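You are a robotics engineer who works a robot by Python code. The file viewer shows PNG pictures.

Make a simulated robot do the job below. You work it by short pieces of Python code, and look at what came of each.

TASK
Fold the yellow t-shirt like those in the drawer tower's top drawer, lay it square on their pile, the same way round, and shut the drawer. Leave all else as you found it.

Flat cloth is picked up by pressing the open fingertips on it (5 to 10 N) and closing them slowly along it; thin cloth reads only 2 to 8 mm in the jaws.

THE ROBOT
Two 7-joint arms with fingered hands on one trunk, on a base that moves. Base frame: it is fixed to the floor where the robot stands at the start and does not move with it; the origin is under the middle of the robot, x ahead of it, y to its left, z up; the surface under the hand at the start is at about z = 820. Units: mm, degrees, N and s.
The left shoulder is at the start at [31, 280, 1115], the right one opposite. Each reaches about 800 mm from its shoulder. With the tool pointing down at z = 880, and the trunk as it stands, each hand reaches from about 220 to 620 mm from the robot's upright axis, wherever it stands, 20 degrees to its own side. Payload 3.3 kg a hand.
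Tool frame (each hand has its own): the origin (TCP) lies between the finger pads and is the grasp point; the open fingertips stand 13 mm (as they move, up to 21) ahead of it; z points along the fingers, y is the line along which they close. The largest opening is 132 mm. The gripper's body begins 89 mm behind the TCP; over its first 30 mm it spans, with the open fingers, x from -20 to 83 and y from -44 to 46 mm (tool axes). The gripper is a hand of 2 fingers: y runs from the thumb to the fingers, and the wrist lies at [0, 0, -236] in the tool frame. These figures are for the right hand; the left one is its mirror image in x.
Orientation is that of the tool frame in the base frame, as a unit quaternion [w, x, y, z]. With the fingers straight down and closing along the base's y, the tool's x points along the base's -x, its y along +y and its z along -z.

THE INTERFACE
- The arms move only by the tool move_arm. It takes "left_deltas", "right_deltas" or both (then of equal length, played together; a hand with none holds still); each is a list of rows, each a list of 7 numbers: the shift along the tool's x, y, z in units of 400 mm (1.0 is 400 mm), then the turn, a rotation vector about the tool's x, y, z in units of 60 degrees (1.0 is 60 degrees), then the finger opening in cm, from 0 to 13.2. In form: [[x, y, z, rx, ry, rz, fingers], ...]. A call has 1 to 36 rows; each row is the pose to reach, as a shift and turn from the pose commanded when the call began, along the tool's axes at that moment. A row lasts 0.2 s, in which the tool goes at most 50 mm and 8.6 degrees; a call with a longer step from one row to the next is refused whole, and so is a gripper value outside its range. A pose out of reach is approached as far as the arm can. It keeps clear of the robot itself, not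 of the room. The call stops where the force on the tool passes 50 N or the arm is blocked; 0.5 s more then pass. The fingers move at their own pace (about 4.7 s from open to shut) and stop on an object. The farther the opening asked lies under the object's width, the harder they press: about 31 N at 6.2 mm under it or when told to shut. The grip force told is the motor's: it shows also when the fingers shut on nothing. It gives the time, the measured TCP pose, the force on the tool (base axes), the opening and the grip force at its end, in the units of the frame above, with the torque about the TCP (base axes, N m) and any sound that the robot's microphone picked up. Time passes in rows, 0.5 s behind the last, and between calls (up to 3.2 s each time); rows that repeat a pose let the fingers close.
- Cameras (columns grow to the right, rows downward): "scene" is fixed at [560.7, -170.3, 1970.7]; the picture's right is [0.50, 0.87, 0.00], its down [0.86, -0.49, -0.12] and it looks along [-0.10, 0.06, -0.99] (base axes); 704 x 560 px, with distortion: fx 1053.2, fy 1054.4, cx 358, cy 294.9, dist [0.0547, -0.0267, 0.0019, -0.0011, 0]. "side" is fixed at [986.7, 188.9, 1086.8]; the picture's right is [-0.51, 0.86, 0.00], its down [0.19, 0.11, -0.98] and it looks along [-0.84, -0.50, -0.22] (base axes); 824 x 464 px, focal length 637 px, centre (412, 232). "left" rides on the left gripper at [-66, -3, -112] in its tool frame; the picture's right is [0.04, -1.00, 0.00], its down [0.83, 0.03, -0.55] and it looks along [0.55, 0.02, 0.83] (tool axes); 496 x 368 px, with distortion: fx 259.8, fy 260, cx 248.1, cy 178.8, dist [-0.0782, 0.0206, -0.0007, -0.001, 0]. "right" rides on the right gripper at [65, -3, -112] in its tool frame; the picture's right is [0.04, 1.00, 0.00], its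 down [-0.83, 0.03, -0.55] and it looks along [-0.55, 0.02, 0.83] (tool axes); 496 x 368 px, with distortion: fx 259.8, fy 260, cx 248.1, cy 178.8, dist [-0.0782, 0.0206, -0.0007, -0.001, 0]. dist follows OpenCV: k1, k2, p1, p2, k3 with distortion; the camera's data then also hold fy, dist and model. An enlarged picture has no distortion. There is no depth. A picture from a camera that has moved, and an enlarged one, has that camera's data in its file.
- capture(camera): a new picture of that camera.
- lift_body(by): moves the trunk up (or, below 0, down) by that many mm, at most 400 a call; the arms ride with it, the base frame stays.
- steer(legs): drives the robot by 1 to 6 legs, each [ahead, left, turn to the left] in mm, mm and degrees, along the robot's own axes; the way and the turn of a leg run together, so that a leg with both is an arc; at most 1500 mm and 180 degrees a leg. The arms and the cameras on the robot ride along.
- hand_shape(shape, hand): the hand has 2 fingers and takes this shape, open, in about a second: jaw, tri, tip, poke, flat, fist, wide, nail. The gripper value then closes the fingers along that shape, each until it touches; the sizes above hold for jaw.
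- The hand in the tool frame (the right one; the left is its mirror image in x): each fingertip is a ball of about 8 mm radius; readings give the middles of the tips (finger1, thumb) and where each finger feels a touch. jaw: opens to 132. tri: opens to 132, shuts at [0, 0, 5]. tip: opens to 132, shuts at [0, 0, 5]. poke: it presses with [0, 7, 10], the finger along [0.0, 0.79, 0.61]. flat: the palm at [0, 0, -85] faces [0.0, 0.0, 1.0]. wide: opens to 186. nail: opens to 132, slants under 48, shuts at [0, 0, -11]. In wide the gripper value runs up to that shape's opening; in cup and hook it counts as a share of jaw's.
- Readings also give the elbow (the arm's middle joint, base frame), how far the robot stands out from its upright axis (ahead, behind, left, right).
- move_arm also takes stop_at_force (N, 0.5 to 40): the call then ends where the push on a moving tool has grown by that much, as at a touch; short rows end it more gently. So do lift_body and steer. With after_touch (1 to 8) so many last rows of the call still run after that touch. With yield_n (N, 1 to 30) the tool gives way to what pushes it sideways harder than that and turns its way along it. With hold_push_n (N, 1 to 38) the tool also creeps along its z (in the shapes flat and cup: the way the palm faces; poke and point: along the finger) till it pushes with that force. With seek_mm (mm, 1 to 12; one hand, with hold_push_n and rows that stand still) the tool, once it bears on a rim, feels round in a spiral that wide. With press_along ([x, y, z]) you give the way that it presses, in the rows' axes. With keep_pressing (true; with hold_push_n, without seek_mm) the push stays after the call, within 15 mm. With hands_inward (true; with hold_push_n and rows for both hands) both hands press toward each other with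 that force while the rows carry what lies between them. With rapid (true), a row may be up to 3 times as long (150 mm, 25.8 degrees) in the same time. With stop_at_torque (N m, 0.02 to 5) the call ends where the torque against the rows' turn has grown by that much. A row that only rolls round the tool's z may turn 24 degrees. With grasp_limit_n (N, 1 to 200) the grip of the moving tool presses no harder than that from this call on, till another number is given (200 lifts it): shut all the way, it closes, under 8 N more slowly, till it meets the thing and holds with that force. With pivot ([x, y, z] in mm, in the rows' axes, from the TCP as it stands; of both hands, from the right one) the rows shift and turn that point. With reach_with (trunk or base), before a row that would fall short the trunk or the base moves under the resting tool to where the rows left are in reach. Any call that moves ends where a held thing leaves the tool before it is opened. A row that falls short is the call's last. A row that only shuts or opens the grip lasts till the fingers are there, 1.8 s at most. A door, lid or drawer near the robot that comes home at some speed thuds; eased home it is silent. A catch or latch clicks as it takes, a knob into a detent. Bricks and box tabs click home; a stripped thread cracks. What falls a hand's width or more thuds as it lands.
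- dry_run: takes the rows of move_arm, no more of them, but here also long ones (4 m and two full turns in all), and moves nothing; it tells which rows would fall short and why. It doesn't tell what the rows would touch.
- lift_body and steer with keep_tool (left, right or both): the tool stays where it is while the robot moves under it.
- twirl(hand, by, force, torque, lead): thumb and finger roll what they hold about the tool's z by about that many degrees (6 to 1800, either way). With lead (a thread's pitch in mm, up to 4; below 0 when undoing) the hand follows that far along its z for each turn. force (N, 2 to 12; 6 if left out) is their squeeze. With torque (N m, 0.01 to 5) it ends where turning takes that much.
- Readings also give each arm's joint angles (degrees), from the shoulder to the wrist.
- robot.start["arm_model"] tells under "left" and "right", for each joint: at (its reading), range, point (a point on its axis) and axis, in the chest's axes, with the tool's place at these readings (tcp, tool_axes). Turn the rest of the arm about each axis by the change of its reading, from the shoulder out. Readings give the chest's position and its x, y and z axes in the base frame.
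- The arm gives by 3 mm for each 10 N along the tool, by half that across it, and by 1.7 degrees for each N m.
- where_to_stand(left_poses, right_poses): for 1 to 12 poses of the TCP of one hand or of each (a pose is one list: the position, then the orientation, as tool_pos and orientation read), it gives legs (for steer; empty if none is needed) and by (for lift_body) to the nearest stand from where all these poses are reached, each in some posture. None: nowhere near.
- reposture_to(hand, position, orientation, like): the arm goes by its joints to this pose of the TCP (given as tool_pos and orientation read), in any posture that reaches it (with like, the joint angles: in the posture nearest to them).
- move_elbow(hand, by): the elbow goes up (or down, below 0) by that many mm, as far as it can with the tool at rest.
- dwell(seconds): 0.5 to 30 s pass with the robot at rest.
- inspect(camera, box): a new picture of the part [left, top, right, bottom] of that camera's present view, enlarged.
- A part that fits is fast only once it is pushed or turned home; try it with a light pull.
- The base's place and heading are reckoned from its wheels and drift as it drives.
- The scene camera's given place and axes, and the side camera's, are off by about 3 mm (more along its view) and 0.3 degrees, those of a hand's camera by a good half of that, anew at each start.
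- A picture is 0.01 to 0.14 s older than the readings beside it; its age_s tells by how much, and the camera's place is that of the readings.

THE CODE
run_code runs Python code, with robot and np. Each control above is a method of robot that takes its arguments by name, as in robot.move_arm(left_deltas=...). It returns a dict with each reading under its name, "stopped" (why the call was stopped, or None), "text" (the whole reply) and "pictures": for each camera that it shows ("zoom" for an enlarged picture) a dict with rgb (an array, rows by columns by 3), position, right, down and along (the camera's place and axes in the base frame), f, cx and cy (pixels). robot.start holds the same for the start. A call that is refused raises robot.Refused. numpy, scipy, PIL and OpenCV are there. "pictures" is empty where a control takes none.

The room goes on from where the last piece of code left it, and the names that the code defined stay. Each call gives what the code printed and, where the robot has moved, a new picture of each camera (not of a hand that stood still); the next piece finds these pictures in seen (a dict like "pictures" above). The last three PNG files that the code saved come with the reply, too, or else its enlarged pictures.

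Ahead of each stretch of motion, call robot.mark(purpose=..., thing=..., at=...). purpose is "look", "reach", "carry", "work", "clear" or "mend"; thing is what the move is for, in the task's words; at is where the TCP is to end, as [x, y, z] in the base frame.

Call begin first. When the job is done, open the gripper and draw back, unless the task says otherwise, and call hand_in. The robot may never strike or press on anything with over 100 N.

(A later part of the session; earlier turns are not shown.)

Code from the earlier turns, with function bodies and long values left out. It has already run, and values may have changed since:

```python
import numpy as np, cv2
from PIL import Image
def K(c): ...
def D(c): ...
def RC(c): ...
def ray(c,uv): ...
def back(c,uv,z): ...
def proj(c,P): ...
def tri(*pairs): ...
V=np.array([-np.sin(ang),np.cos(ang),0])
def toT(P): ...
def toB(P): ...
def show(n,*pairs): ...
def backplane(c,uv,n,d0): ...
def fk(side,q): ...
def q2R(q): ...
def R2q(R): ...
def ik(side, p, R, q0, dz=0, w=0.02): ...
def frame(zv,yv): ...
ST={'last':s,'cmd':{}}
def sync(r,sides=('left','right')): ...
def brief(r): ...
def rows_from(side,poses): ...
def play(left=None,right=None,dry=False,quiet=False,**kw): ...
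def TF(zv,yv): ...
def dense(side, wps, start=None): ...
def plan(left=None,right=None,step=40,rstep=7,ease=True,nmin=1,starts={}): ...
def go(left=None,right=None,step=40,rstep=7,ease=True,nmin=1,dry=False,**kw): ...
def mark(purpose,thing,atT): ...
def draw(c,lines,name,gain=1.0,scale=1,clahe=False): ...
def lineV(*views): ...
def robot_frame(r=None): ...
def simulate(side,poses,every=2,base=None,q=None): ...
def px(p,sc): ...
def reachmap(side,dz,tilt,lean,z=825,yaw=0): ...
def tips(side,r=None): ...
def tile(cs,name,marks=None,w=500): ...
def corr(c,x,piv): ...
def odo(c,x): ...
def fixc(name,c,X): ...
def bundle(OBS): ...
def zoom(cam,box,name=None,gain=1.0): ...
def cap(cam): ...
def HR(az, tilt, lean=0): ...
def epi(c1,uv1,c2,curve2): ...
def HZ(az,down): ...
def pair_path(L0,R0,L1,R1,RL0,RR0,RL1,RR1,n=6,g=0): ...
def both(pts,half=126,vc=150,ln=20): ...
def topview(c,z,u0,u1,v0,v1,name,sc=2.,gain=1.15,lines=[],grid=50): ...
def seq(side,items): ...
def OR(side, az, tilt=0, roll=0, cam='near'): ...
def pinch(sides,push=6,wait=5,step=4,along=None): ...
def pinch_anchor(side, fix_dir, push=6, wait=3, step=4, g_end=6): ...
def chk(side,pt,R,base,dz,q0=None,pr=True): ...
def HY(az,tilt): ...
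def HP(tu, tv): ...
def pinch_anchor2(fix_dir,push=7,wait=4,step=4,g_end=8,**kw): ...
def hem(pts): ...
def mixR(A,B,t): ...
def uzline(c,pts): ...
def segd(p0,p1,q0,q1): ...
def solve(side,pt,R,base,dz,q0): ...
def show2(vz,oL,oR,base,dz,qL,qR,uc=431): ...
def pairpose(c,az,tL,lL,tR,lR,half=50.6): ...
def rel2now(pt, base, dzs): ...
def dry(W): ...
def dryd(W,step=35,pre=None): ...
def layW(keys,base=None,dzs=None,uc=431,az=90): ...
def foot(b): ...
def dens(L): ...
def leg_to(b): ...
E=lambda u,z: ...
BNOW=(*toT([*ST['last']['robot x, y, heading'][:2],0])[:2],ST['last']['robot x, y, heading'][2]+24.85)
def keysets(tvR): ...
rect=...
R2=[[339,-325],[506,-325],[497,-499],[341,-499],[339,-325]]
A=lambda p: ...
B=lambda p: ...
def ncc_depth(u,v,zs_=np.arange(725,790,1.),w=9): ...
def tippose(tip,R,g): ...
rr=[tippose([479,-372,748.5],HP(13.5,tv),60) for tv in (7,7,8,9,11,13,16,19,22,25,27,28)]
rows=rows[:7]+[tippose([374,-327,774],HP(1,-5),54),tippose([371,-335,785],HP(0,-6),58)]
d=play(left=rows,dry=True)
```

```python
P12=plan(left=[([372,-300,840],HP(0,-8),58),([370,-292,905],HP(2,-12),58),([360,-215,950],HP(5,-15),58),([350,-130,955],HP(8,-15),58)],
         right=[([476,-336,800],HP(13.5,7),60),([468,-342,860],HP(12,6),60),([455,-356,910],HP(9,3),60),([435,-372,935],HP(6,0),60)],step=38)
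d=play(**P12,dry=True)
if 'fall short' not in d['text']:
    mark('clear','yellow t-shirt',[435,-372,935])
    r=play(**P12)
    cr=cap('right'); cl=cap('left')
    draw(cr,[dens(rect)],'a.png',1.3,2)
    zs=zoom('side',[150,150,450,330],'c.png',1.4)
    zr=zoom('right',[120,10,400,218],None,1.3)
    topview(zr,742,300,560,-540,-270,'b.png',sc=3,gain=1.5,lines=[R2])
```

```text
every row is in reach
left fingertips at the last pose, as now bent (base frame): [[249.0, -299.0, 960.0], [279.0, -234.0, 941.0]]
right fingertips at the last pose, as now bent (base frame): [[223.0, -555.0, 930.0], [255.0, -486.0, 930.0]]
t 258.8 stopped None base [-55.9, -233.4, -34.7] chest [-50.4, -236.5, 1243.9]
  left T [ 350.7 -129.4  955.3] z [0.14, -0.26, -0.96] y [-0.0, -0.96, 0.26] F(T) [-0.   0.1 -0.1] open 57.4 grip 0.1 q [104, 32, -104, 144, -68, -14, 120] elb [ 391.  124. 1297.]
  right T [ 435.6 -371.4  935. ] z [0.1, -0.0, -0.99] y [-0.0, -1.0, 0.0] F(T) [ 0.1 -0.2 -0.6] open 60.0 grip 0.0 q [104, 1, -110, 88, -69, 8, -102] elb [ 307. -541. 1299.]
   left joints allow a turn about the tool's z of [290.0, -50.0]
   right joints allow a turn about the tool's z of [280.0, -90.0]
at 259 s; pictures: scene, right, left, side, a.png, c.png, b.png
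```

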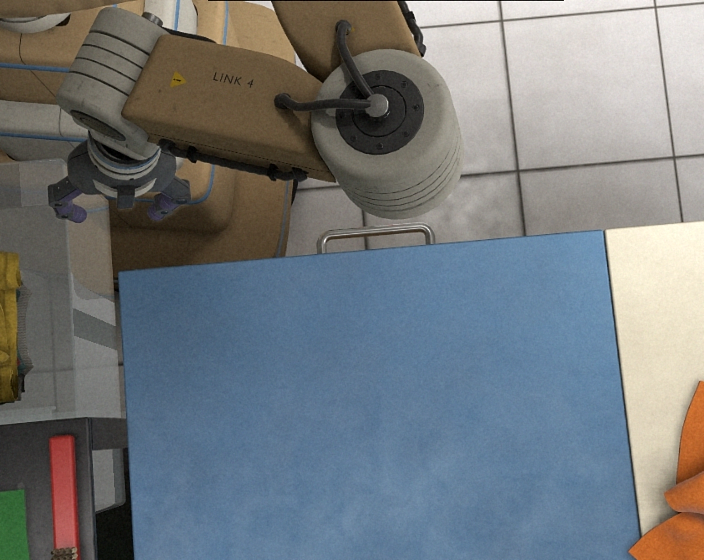

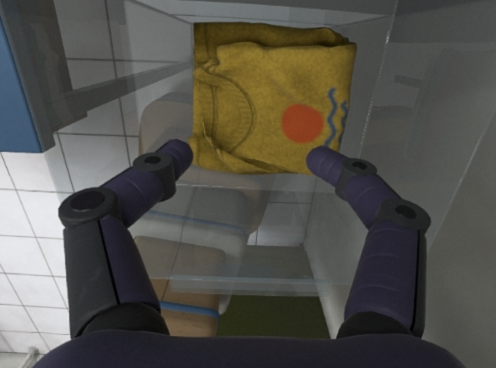

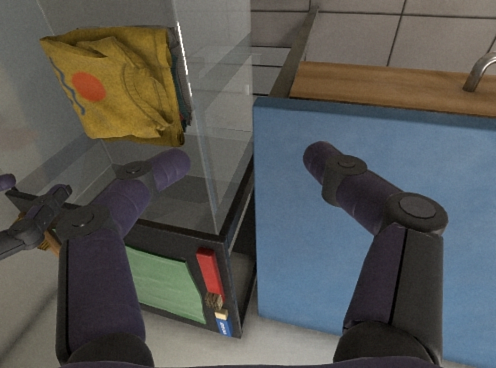

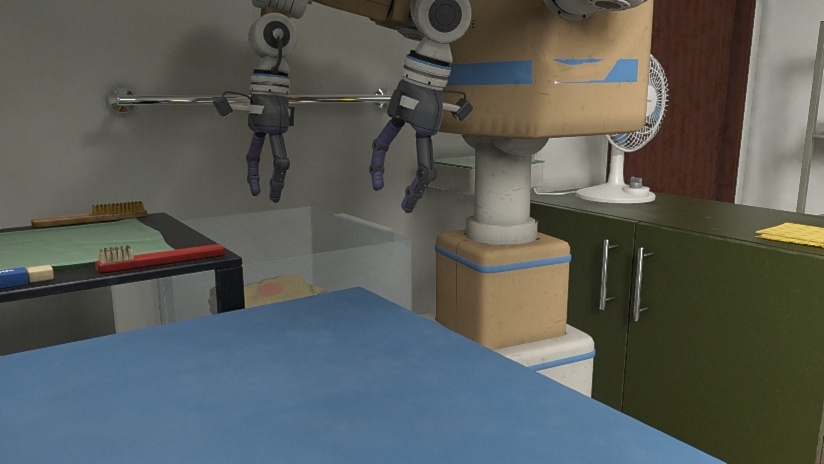

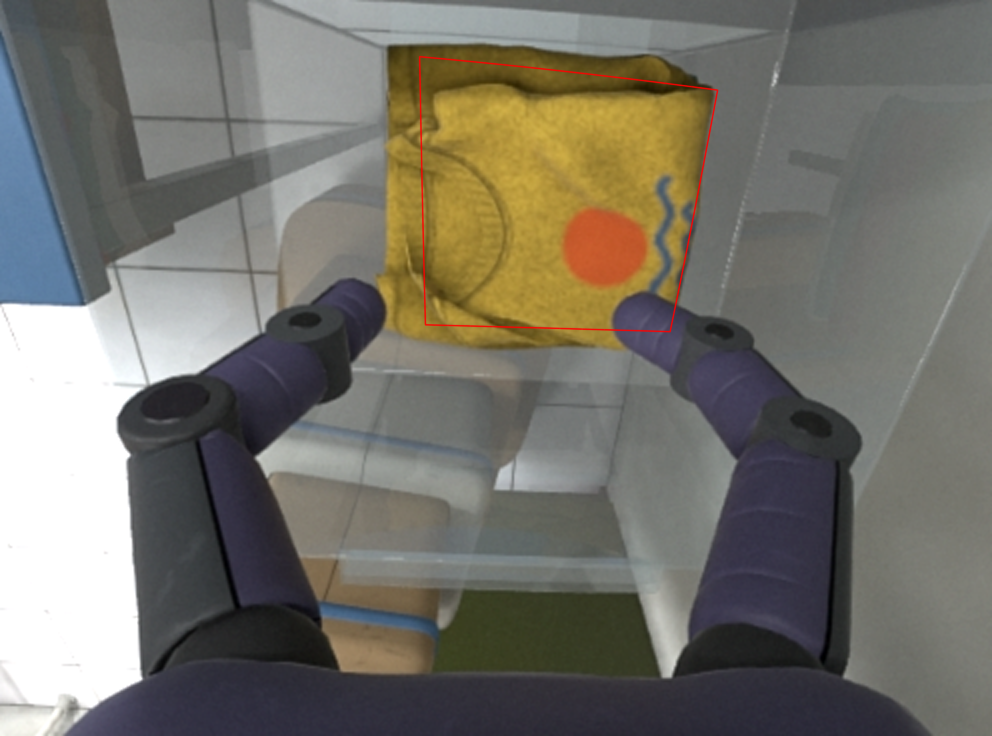

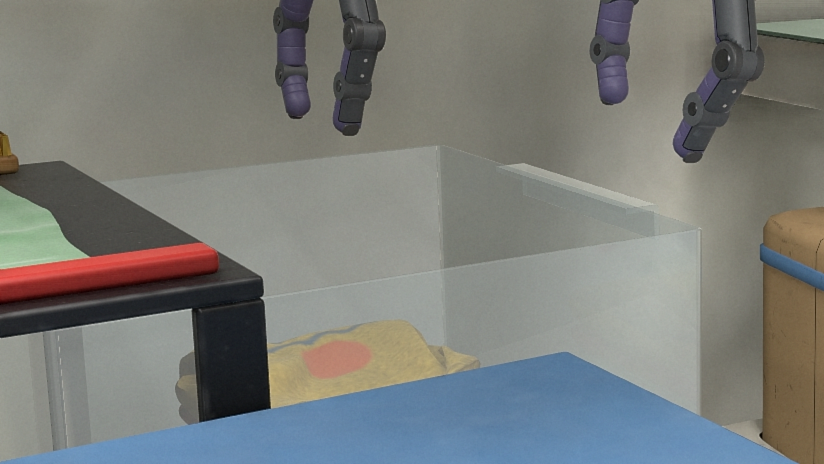

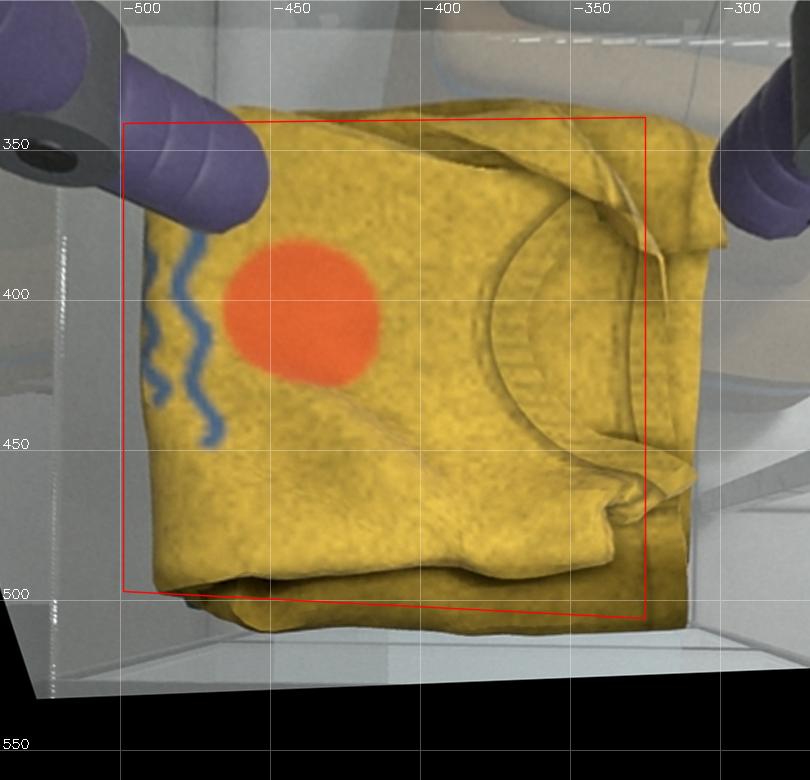

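```python
zr=zoom('right',[140,255,345,315],None,1.3); zs=zoom('side',[320,200,420,256],None,1.4)
draw(zr,[],'a.png',1.5,2,clahe=True); draw(zs,[],'b.png',1.4,1.2,clahe=True)
zc=zoom('scene',[0,120,140,260],None,1.2); draw(zc,[],'c.png',1.2,1,clahe=True)
```

```text
at 259 s; pictures: a.png, b.png, c.png
```

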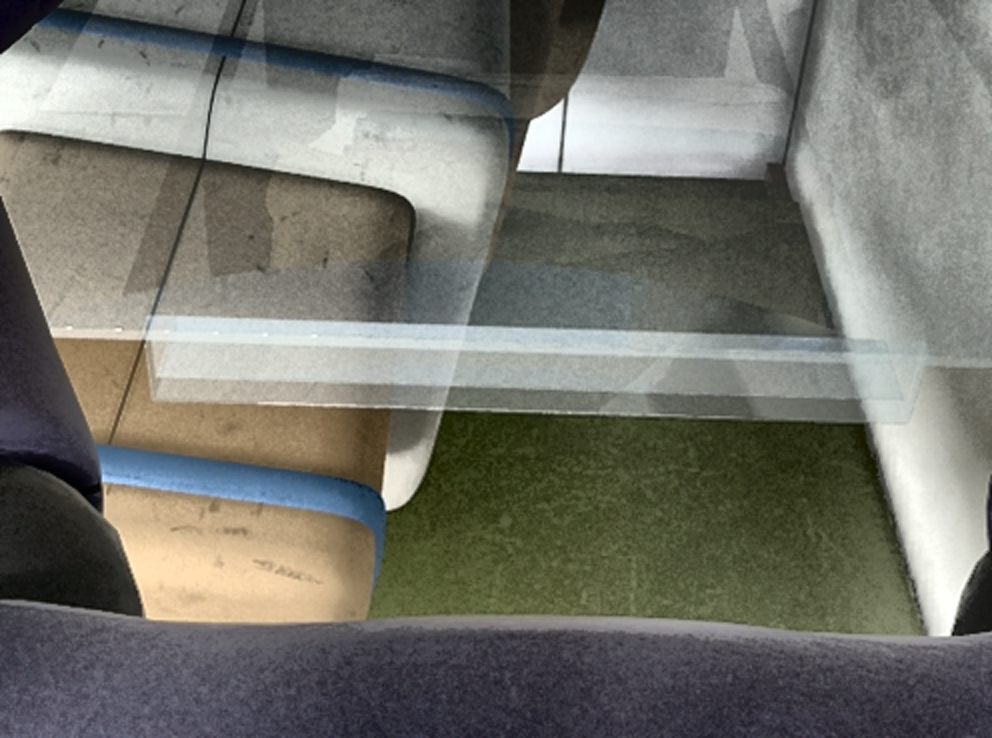

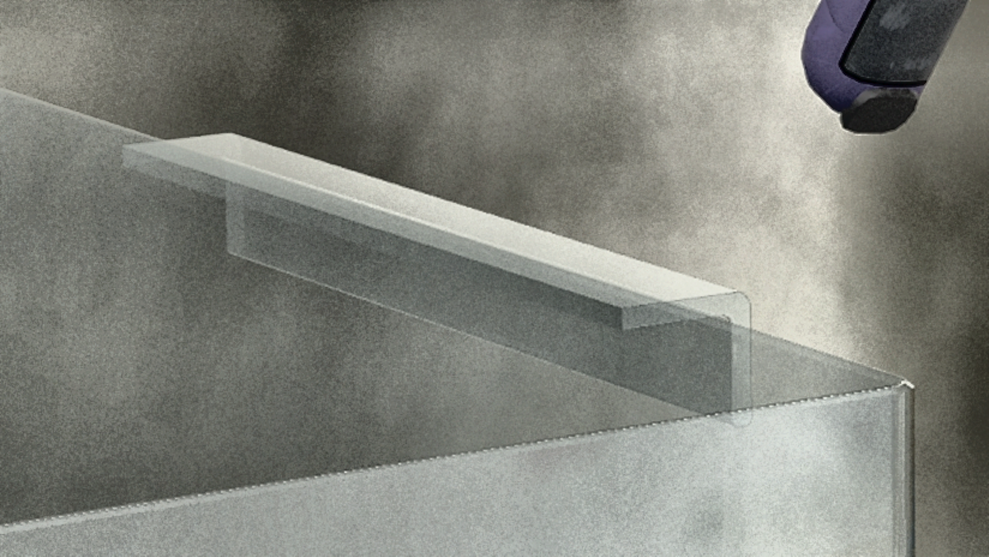

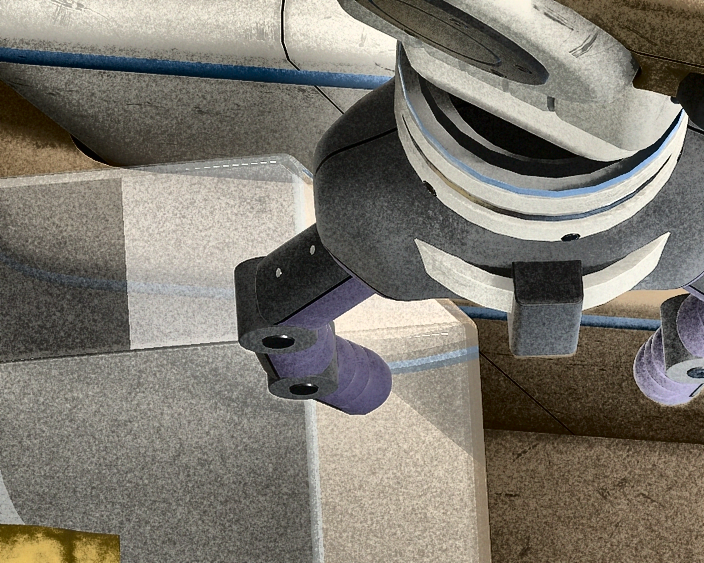

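```python
show('lip top outer L',(zr,px((153,401),2)),(zs,px((748,293),1.2)))
show('lip top outer R',(zr,px((911,423),2)),(zs,px((233,133),1.2)))
show('lip bottom outer L',(zr,px((165,337),2)),(zs,px((750,424),1.2)))
show('lip root L',(zr,px((143,338),2)),(zs,px((622,308),1.2)))
Wa=[([350,-381,935],HP(0,0),60),([262,-384,925],HP(-8,0),60),([220,-384,895],HP(-11,0),60),([216,-384,853],HP(-10,0),60)]
Wb=[([300,-384,853],HP(6,0),60),([400,-384,853],HP(24,0),60),([512,-384,853],HP(38,0),60)]
d=go(right=Wa+Wb,step=35,dry=True)
```

```text
lip top outer L base [  97.7 -367.1  859.9] T [ 242.9 -292.1  859.9] [0.1, 0.1]
lip top outer R base [  22.7 -528.5  860.7] T [ 242.7 -470.1  860.7] [0.7, 0.7]
lip bottom outer L base [  98.3 -365.3  838.9] T [ 242.7 -290.1  838.9] [2.0, 2.0]
lip root L base [ 119.1 -378.   861.1] T [ 266.9 -293.   861.1] [1.2, 1.2]
every row is in reach
right fingertips at the last pose, as now bent (base frame): [[291.0, -600.0, 849.0], [322.0, -531.0, 849.0]]
at 259 s; pictures: scene, side
```

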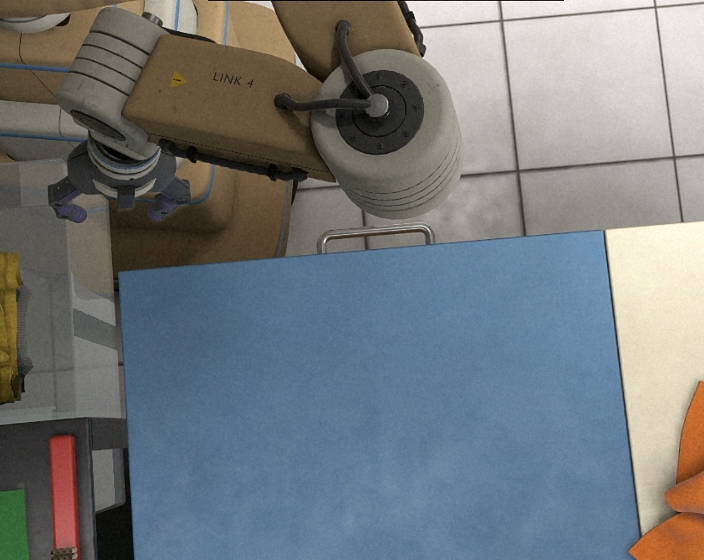

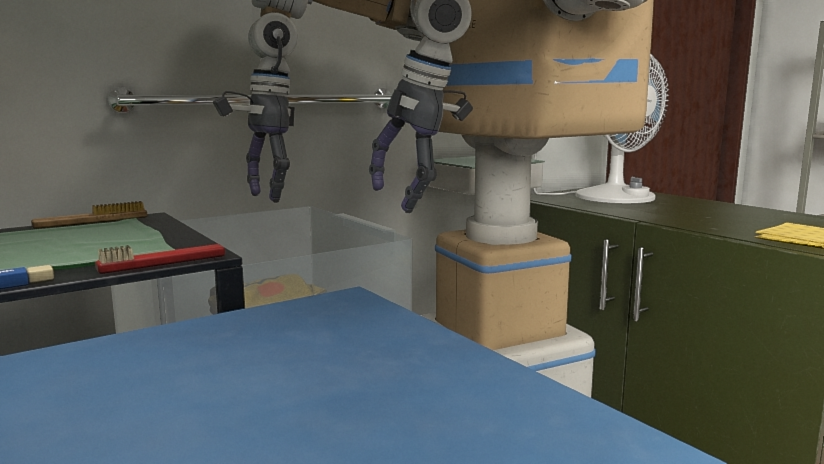

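```python
Wa=[([350,-379,935],HP(0,0),60),([262,-381,922],HP(-8,0),60),([224,-381,893],HP(-11,0),60),([220,-381,854],HP(-9,0),60)]
P13=plan(right=Wa,step=36)
d=play(**P13,dry=True)
if 'fall short' not in d['text']:
    mark('reach','top drawer',[220,-381,854])
    r=play(**P13); print(toT(tips('right')))
    zs=zoom('side',[290,170,440,254],'a.png',1.4)
```

```text
every row is in reach
right fingertips at the last pose, as now bent (base frame): [[23.0, -473.0, 848.0], [55.0, -404.0, 848.0]]
t 261.0 stopped None base [-55.9, -233.4, -34.7] chest [-51.1, -236.6, 1245.1]
  left T [ 350.1 -130.   955. ] z [0.14, -0.26, -0.96] y [-0.0, -0.96, 0.26] F(T) [ 0.1  0.  -0.1] open 57.4 grip 0.1 q [104, 32, -104, 144, -68, -14, 120] elb [ 392.  123. 1297.]
  right T [ 220.  -381.3  852.8] z [-0.16, 0.0, -0.99] y [0.0, -1.0, -0.0] F(T) [ 0.   0.1 -0.5] open 60.0 grip 0.0 q [90, 4, -114, 122, -67, -5, -75] elb [ 309. -562. 1230.]
   right joints allow a turn about the tool's z of [250.0, -100.0]
[[ 218.6 -418.8  847.9]
 [ 218.9 -343.3  848. ]]
at 261 s; pictures: scene, right, side, a.png
```

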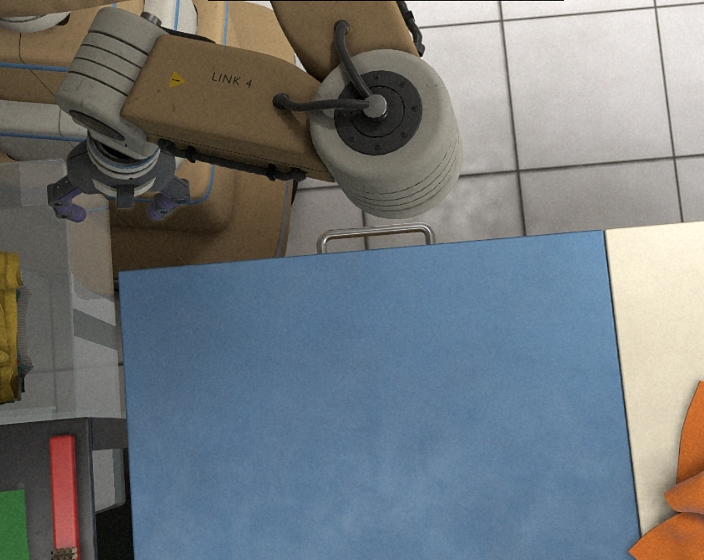

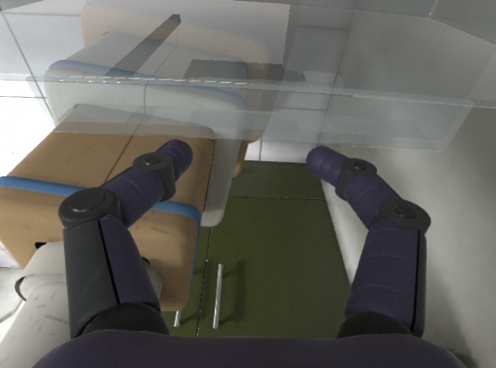

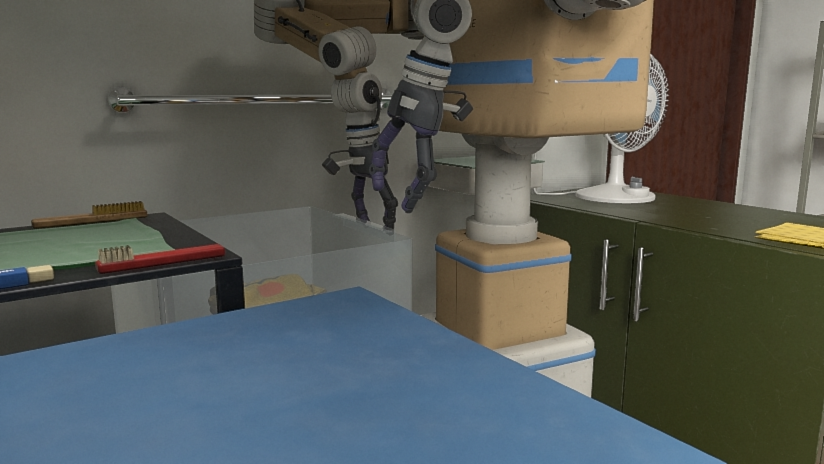

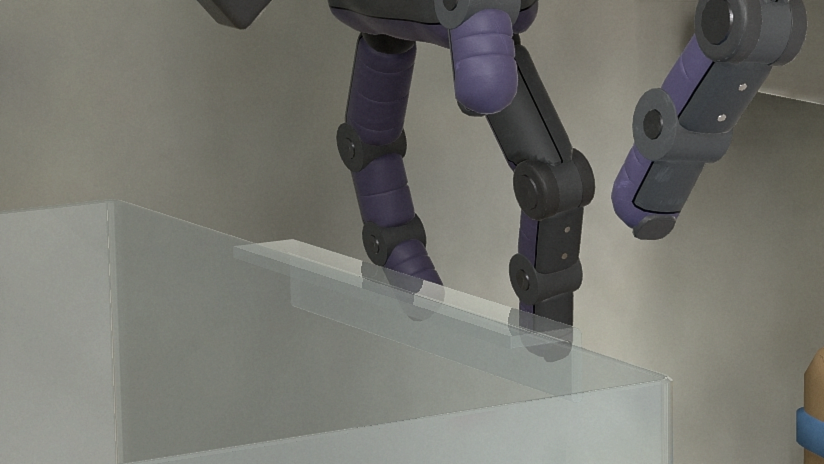

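```python
def pushrow(u):
    tu=np.interp(u,[219,300,400,512],[-9,6,23,36]); t=np.radians(tu)
    return (toB([u-5*np.sin(t),-381,849.5+5*np.cos(t)]),HP(tu,0),60)
steps=[6,6,7,10,14,18,20,21,21,21,21,21,20,18,16,13,11,8]
us=219+np.cumsum(steps); print(us)
rows=[pushrow(u) for u in us]
d=play(right=rows+[pushrow(520)],dry=True)
if 'fall short' not in d['text']:
    mark('work','top drawer (shut it)',[509,-381,853])
    r=play(right=rows)
    if not r['stopped'] and abs(toT(r['right_ft_force'])[0])<10:
        r=play(right=[pushrow(u) for u in np.arange(us[-1]+3,522,3)],stop_at_force=9)
    print(toT(tips('right')))
    zs=zoom('side',[130,170,380,330],'a.png',1.4)
    zc=zoom('scene',[0,340,160,500],'b.png',1.2)
```

```text
[225 231 238 248 262 280 300 321 342 363 384 405 425 443 459 472 483 491]
every row is in reach
right fingertips at the last pose, as now bent (base frame): [[296.0, -599.0, 849.0], [328.0, -530.0, 849.0]]
t 265.1 stopped None base [-55.9, -233.4, -34.7] chest [-51.1, -236.5, 1245.2]
  left T [ 350.  -129.9  954.9] z [0.14, -0.26, -0.96] y [-0.0, -0.96, 0.26] F(T) [ 0.   0.1 -0.1] open 57.4 grip 0.1 q [104, 32, -104, 144, -68, -14, 120] elb [ 392.  123. 1297.]
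  right T [ 488.1 -380.6  853.4] z [0.55, -0.0, -0.83] y [-0.0, -1.0, 0.0] F(T) [-3.6 -0.5 -1.2] open 58.9 grip 0.1 q [92, 1, -124, 95, -52, -35, -98] elb [ 312. -547. 1234.]
   right_touch [[4.8, 38.3, 14.8], None]
   right joints allow a turn about the tool's z of [360.0, -90.0]
right off by 13.8
t 267.3 stopped stopped in row 9 (right hand): the force on the tool changed by as much as was asked; the commanded pose now lies on the row's line, as far along as the tool got base [-55.8, -233.4, -34.7] chest [-51.4, -236.0, 1245.4]
  left T [ 349.8 -129.8  955. ] z [0.14, -0.26, -0.96] y [-0.0, -0.96, 0.26] F(T) [ 0.1 -0.2  0. ] open 57.4 grip 0.0 q [104, 32, -104, 144, -68, -14, 120] elb [ 392.  123. 1297.]
  right T [ 504.3 -380.6  852.6] z [0.58, -0.0, -0.81] y [-0.0, -1.0, 0.0] F(T) [-5.2  0.8 -0.8] open 59.7 grip 0.0 q [91, 0, -125, 91, -49, -36, -101] elb [ 311. -544. 1230.]
   right_touch [[4.3, 38.6, 15.1], None]
   right joints allow a turn about the tool's z of [360.0, -80.0]
   heard click
   stopped in row 9 (right hand) the force on the tool changed by as much as was asked; the commanded pose now lies on the row's line, as far along as the tool got
[[ 507.1 -417.6  848.8]
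 [ 507.1 -342.6  848.2]]
at 267 s; pictures: scene, right, side, a.png, b.png
```

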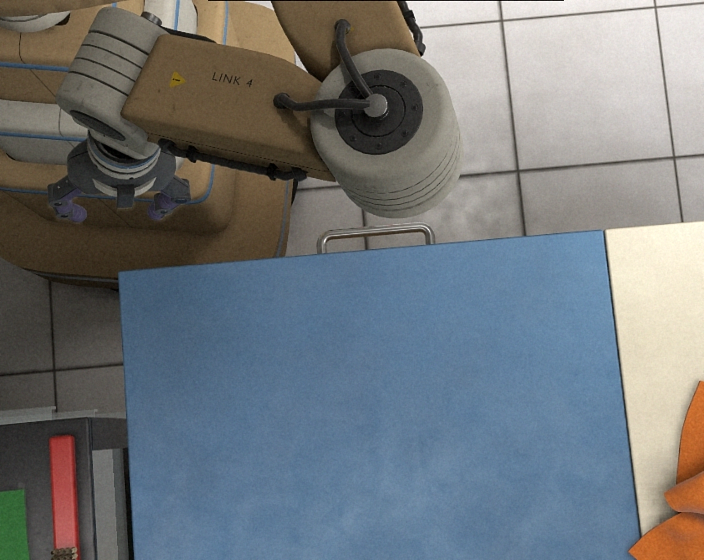

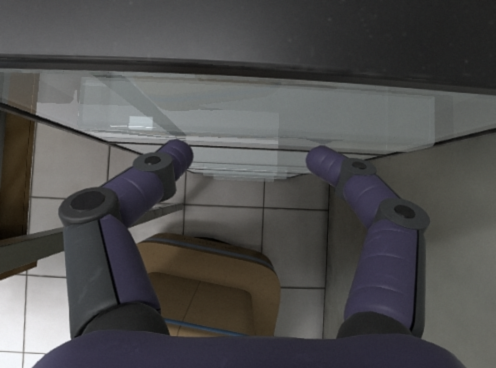

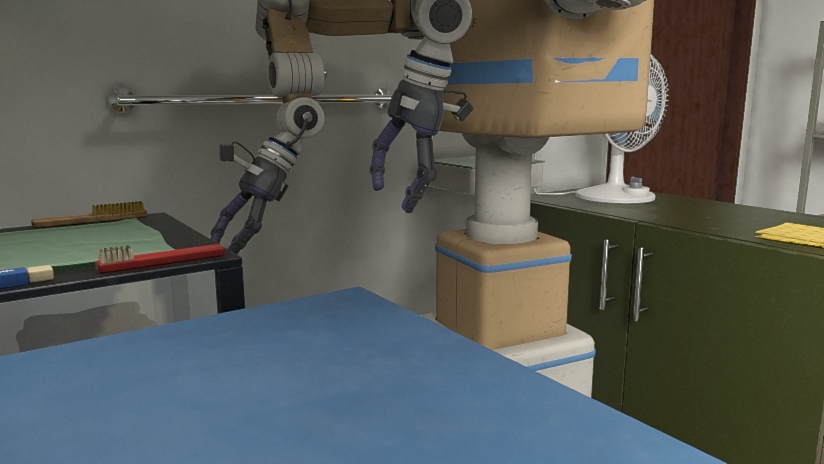

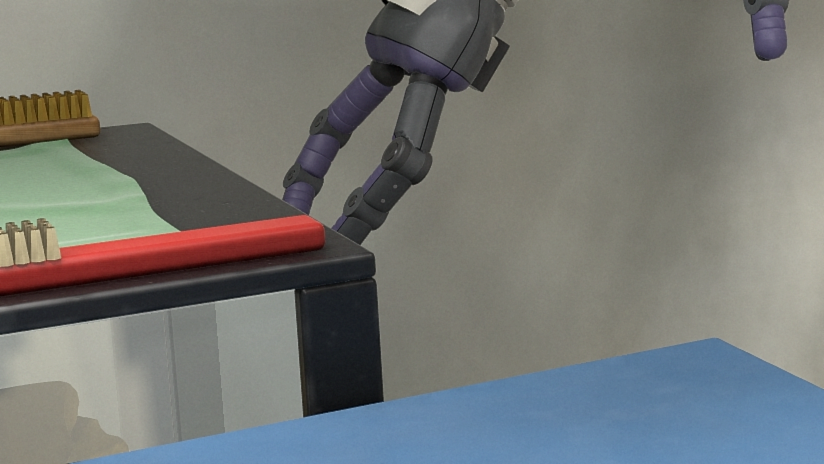

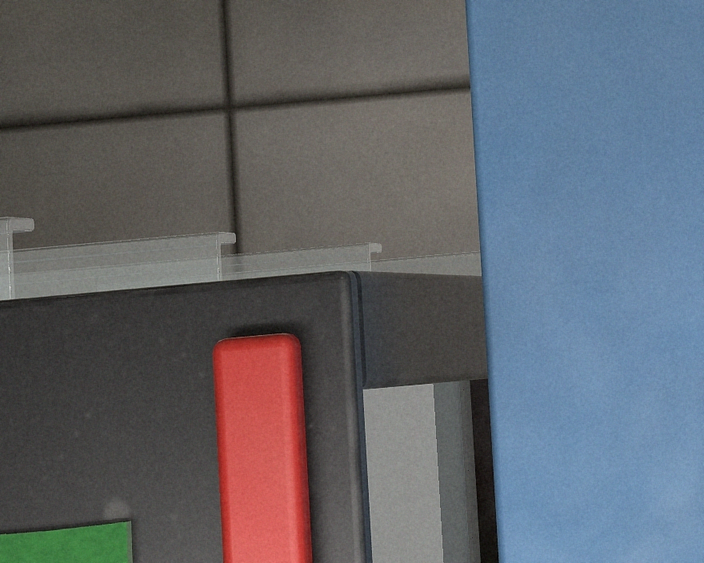

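```python
for uv in ((33,218),(235,233),(381,243)): print(toT(backplane(zc,uv,V,-292.)))
s0=robot.start['pictures']['scene']['rgb']; s1=cap('scene')['rgb']
im=np.hstack([cv2.resize(x[385:465,0:120],None,fx=5,fy=5,interpolation=cv2.INTER_CUBIC) for x in (s0,s1)])
Image.fromarray(np.clip(im*1.3,0,255).astype(np.uint8)).save('a.png')
```

```text
[ 519.2 -292.   867.8]
[ 520.2 -292.   656.6]
[ 520.9 -292.   446.1]
at 267 s; pictures: a.png
```

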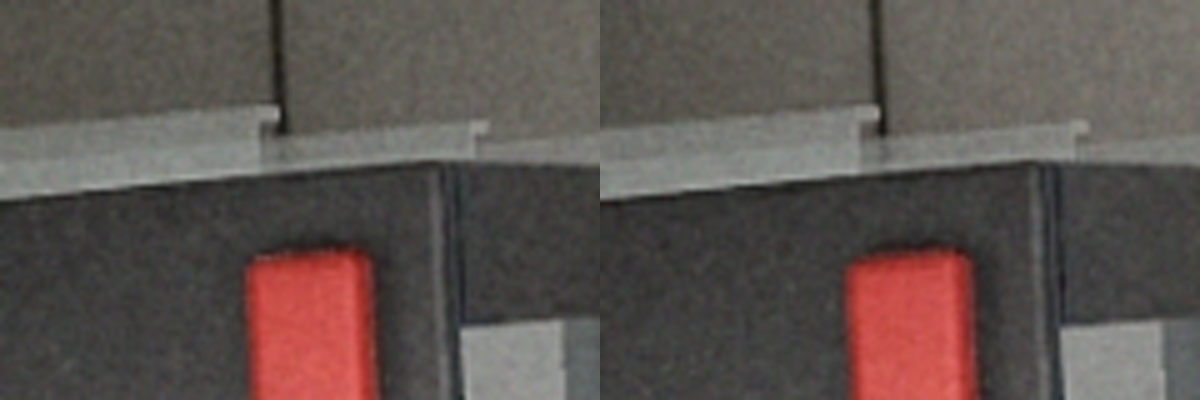

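```python
P14=plan(right=[([478,-381,860],HP(34,0),66),([430,-383,900],HP(26,0),80),([390,-386,945],HP(18,0),85)],step=35)
d=play(**P14,dry=True)
if 'fall short' not in d['text']:
    mark('clear','top drawer',[390,-386,945])
    r=play(**P14)
    zc=zoom('scene',[0,340,160,500],None,1.2)
    for uv in ((33,218),(235,233),(381,243)): print(toT(backplane(zc,uv,V,-292.)))
    draw(zc,[],'a.png',1.2)
    s1=cap('scene')['rgb']; d1=cap('side')['rgb']; d0=robot.start['pictures']['side']['rgb']
    Image.fromarray(np.hstack([s0,s1])).save('b.png'); Image.fromarray(np.vstack([d0,d1])).save('c.png')
```

```text
every row is in reach
right fingertips at the last pose, as now bent (base frame): [[177.0, -550.0, 940.0], [209.0, -481.0, 940.0]]
t 268.8 stopped None base [-55.9, -233.4, -34.7] chest [-50.8, -236.4, 1245.4]
  left T [ 350.2 -129.8  954.9] z [0.14, -0.26, -0.96] y [-0.0, -0.96, 0.26] F(T) [ 0.2 -0.1 -0.2] open 57.4 grip 0.0 q [104, 32, -104, 144, -68, -14, 120] elb [ 392.  123. 1297.]
  right T [ 390.6 -387.4  944.7] z [0.32, 0.0, -0.95] y [-0.0, -1.0, -0.0] F(T) [-0.3 -0.  -0.7] open 84.1 grip 0.0 q [106, 7, -110, 118, -70, -13, -80] elb [ 299. -571. 1315.]
   right joints allow a turn about the tool's z of [250.0, -90.0]
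[ 519.2 -292.   867.8]
[ 520.2 -292.   656.6]
[ 520.9 -292.   446.1]
at 269 s; pictures: scene, right, side, a.png, b.png, c.png
```

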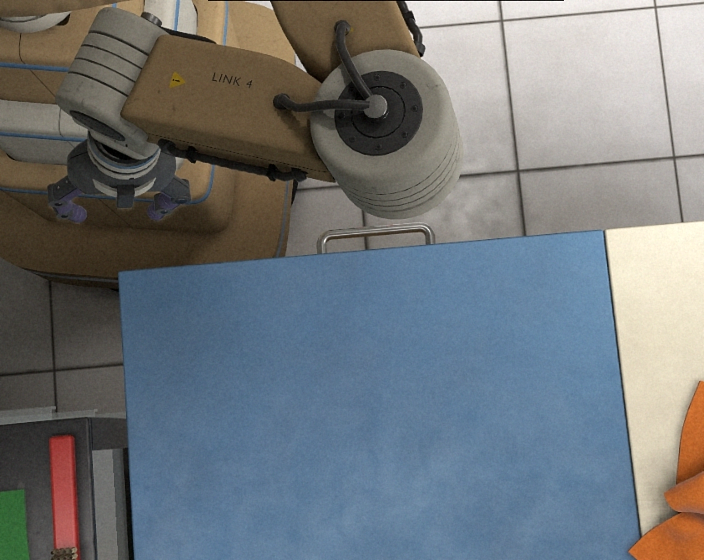

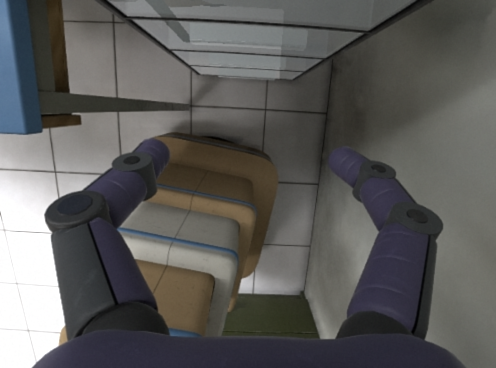

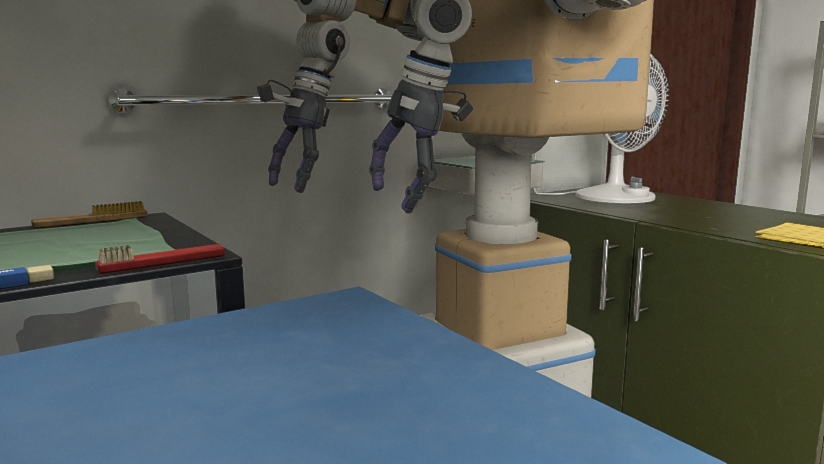

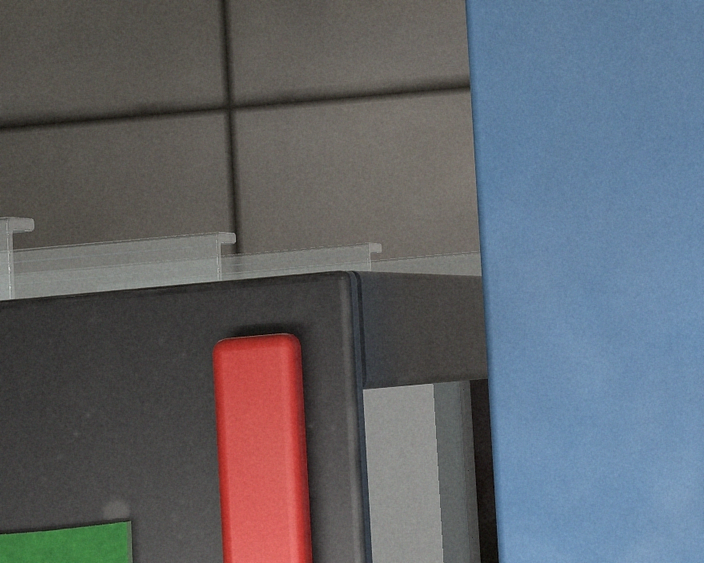

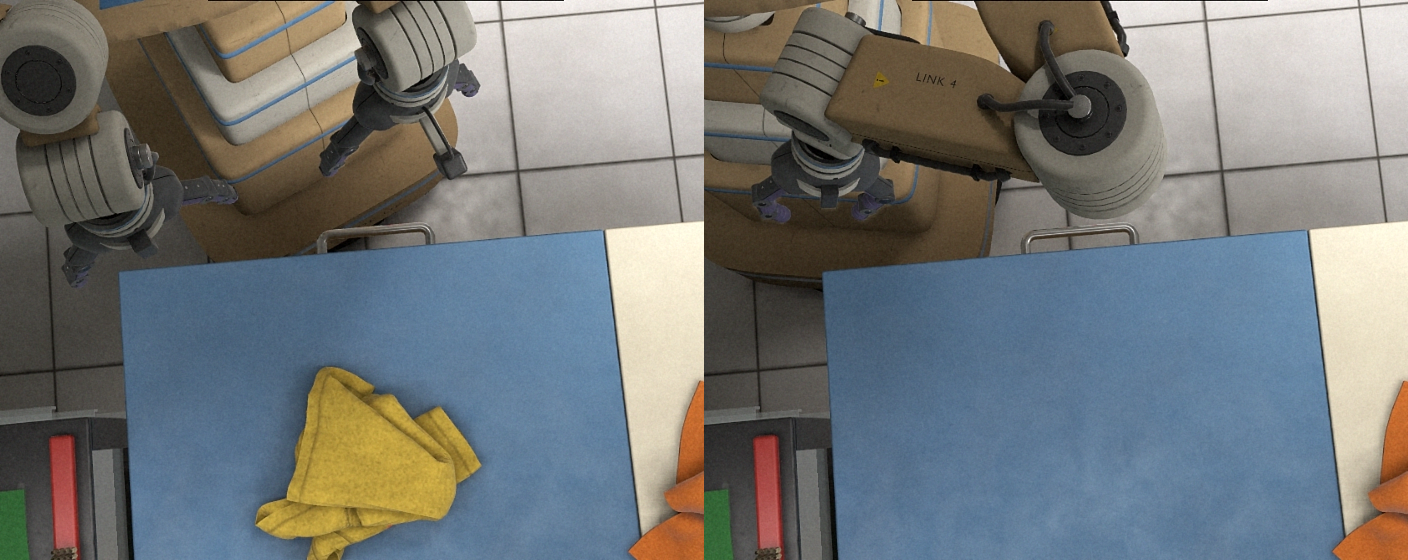

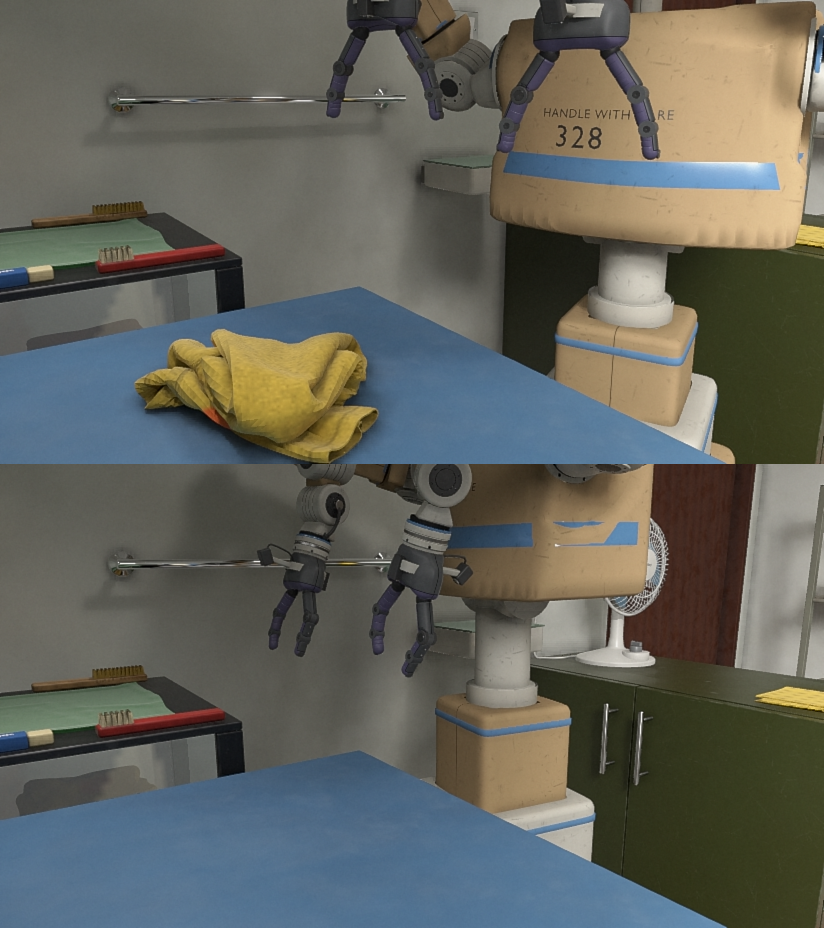

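```python
zs=zoom('side',[0,260,200,372],None,1.6); draw(zs,[],'a.png',1.9,1.3)
```

```text
at 269 s; pictures: a.png
```

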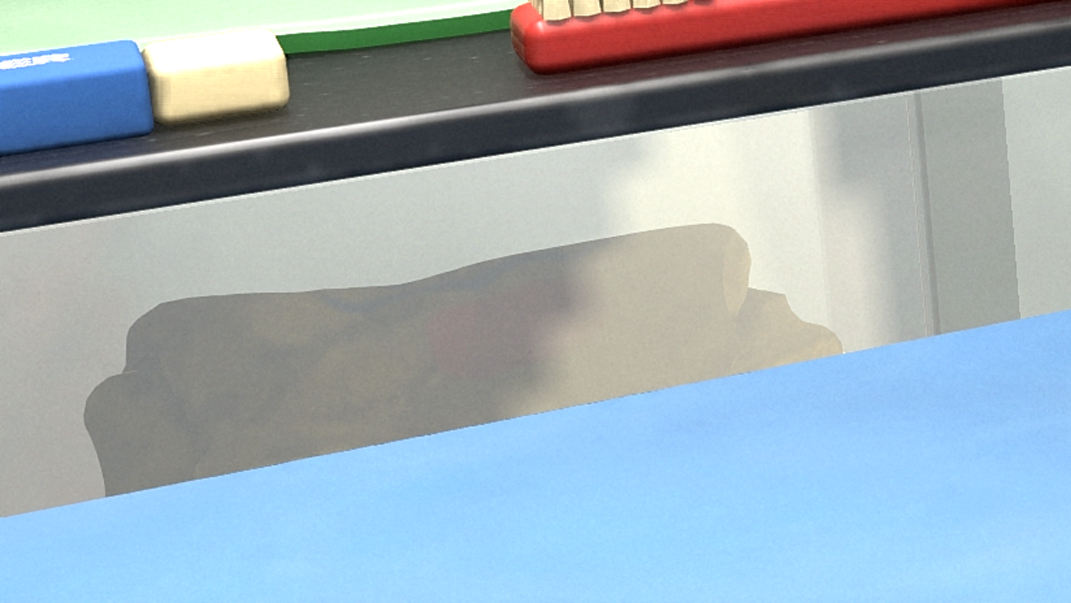

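Request:
hand_in()

```text
Handed in.
```

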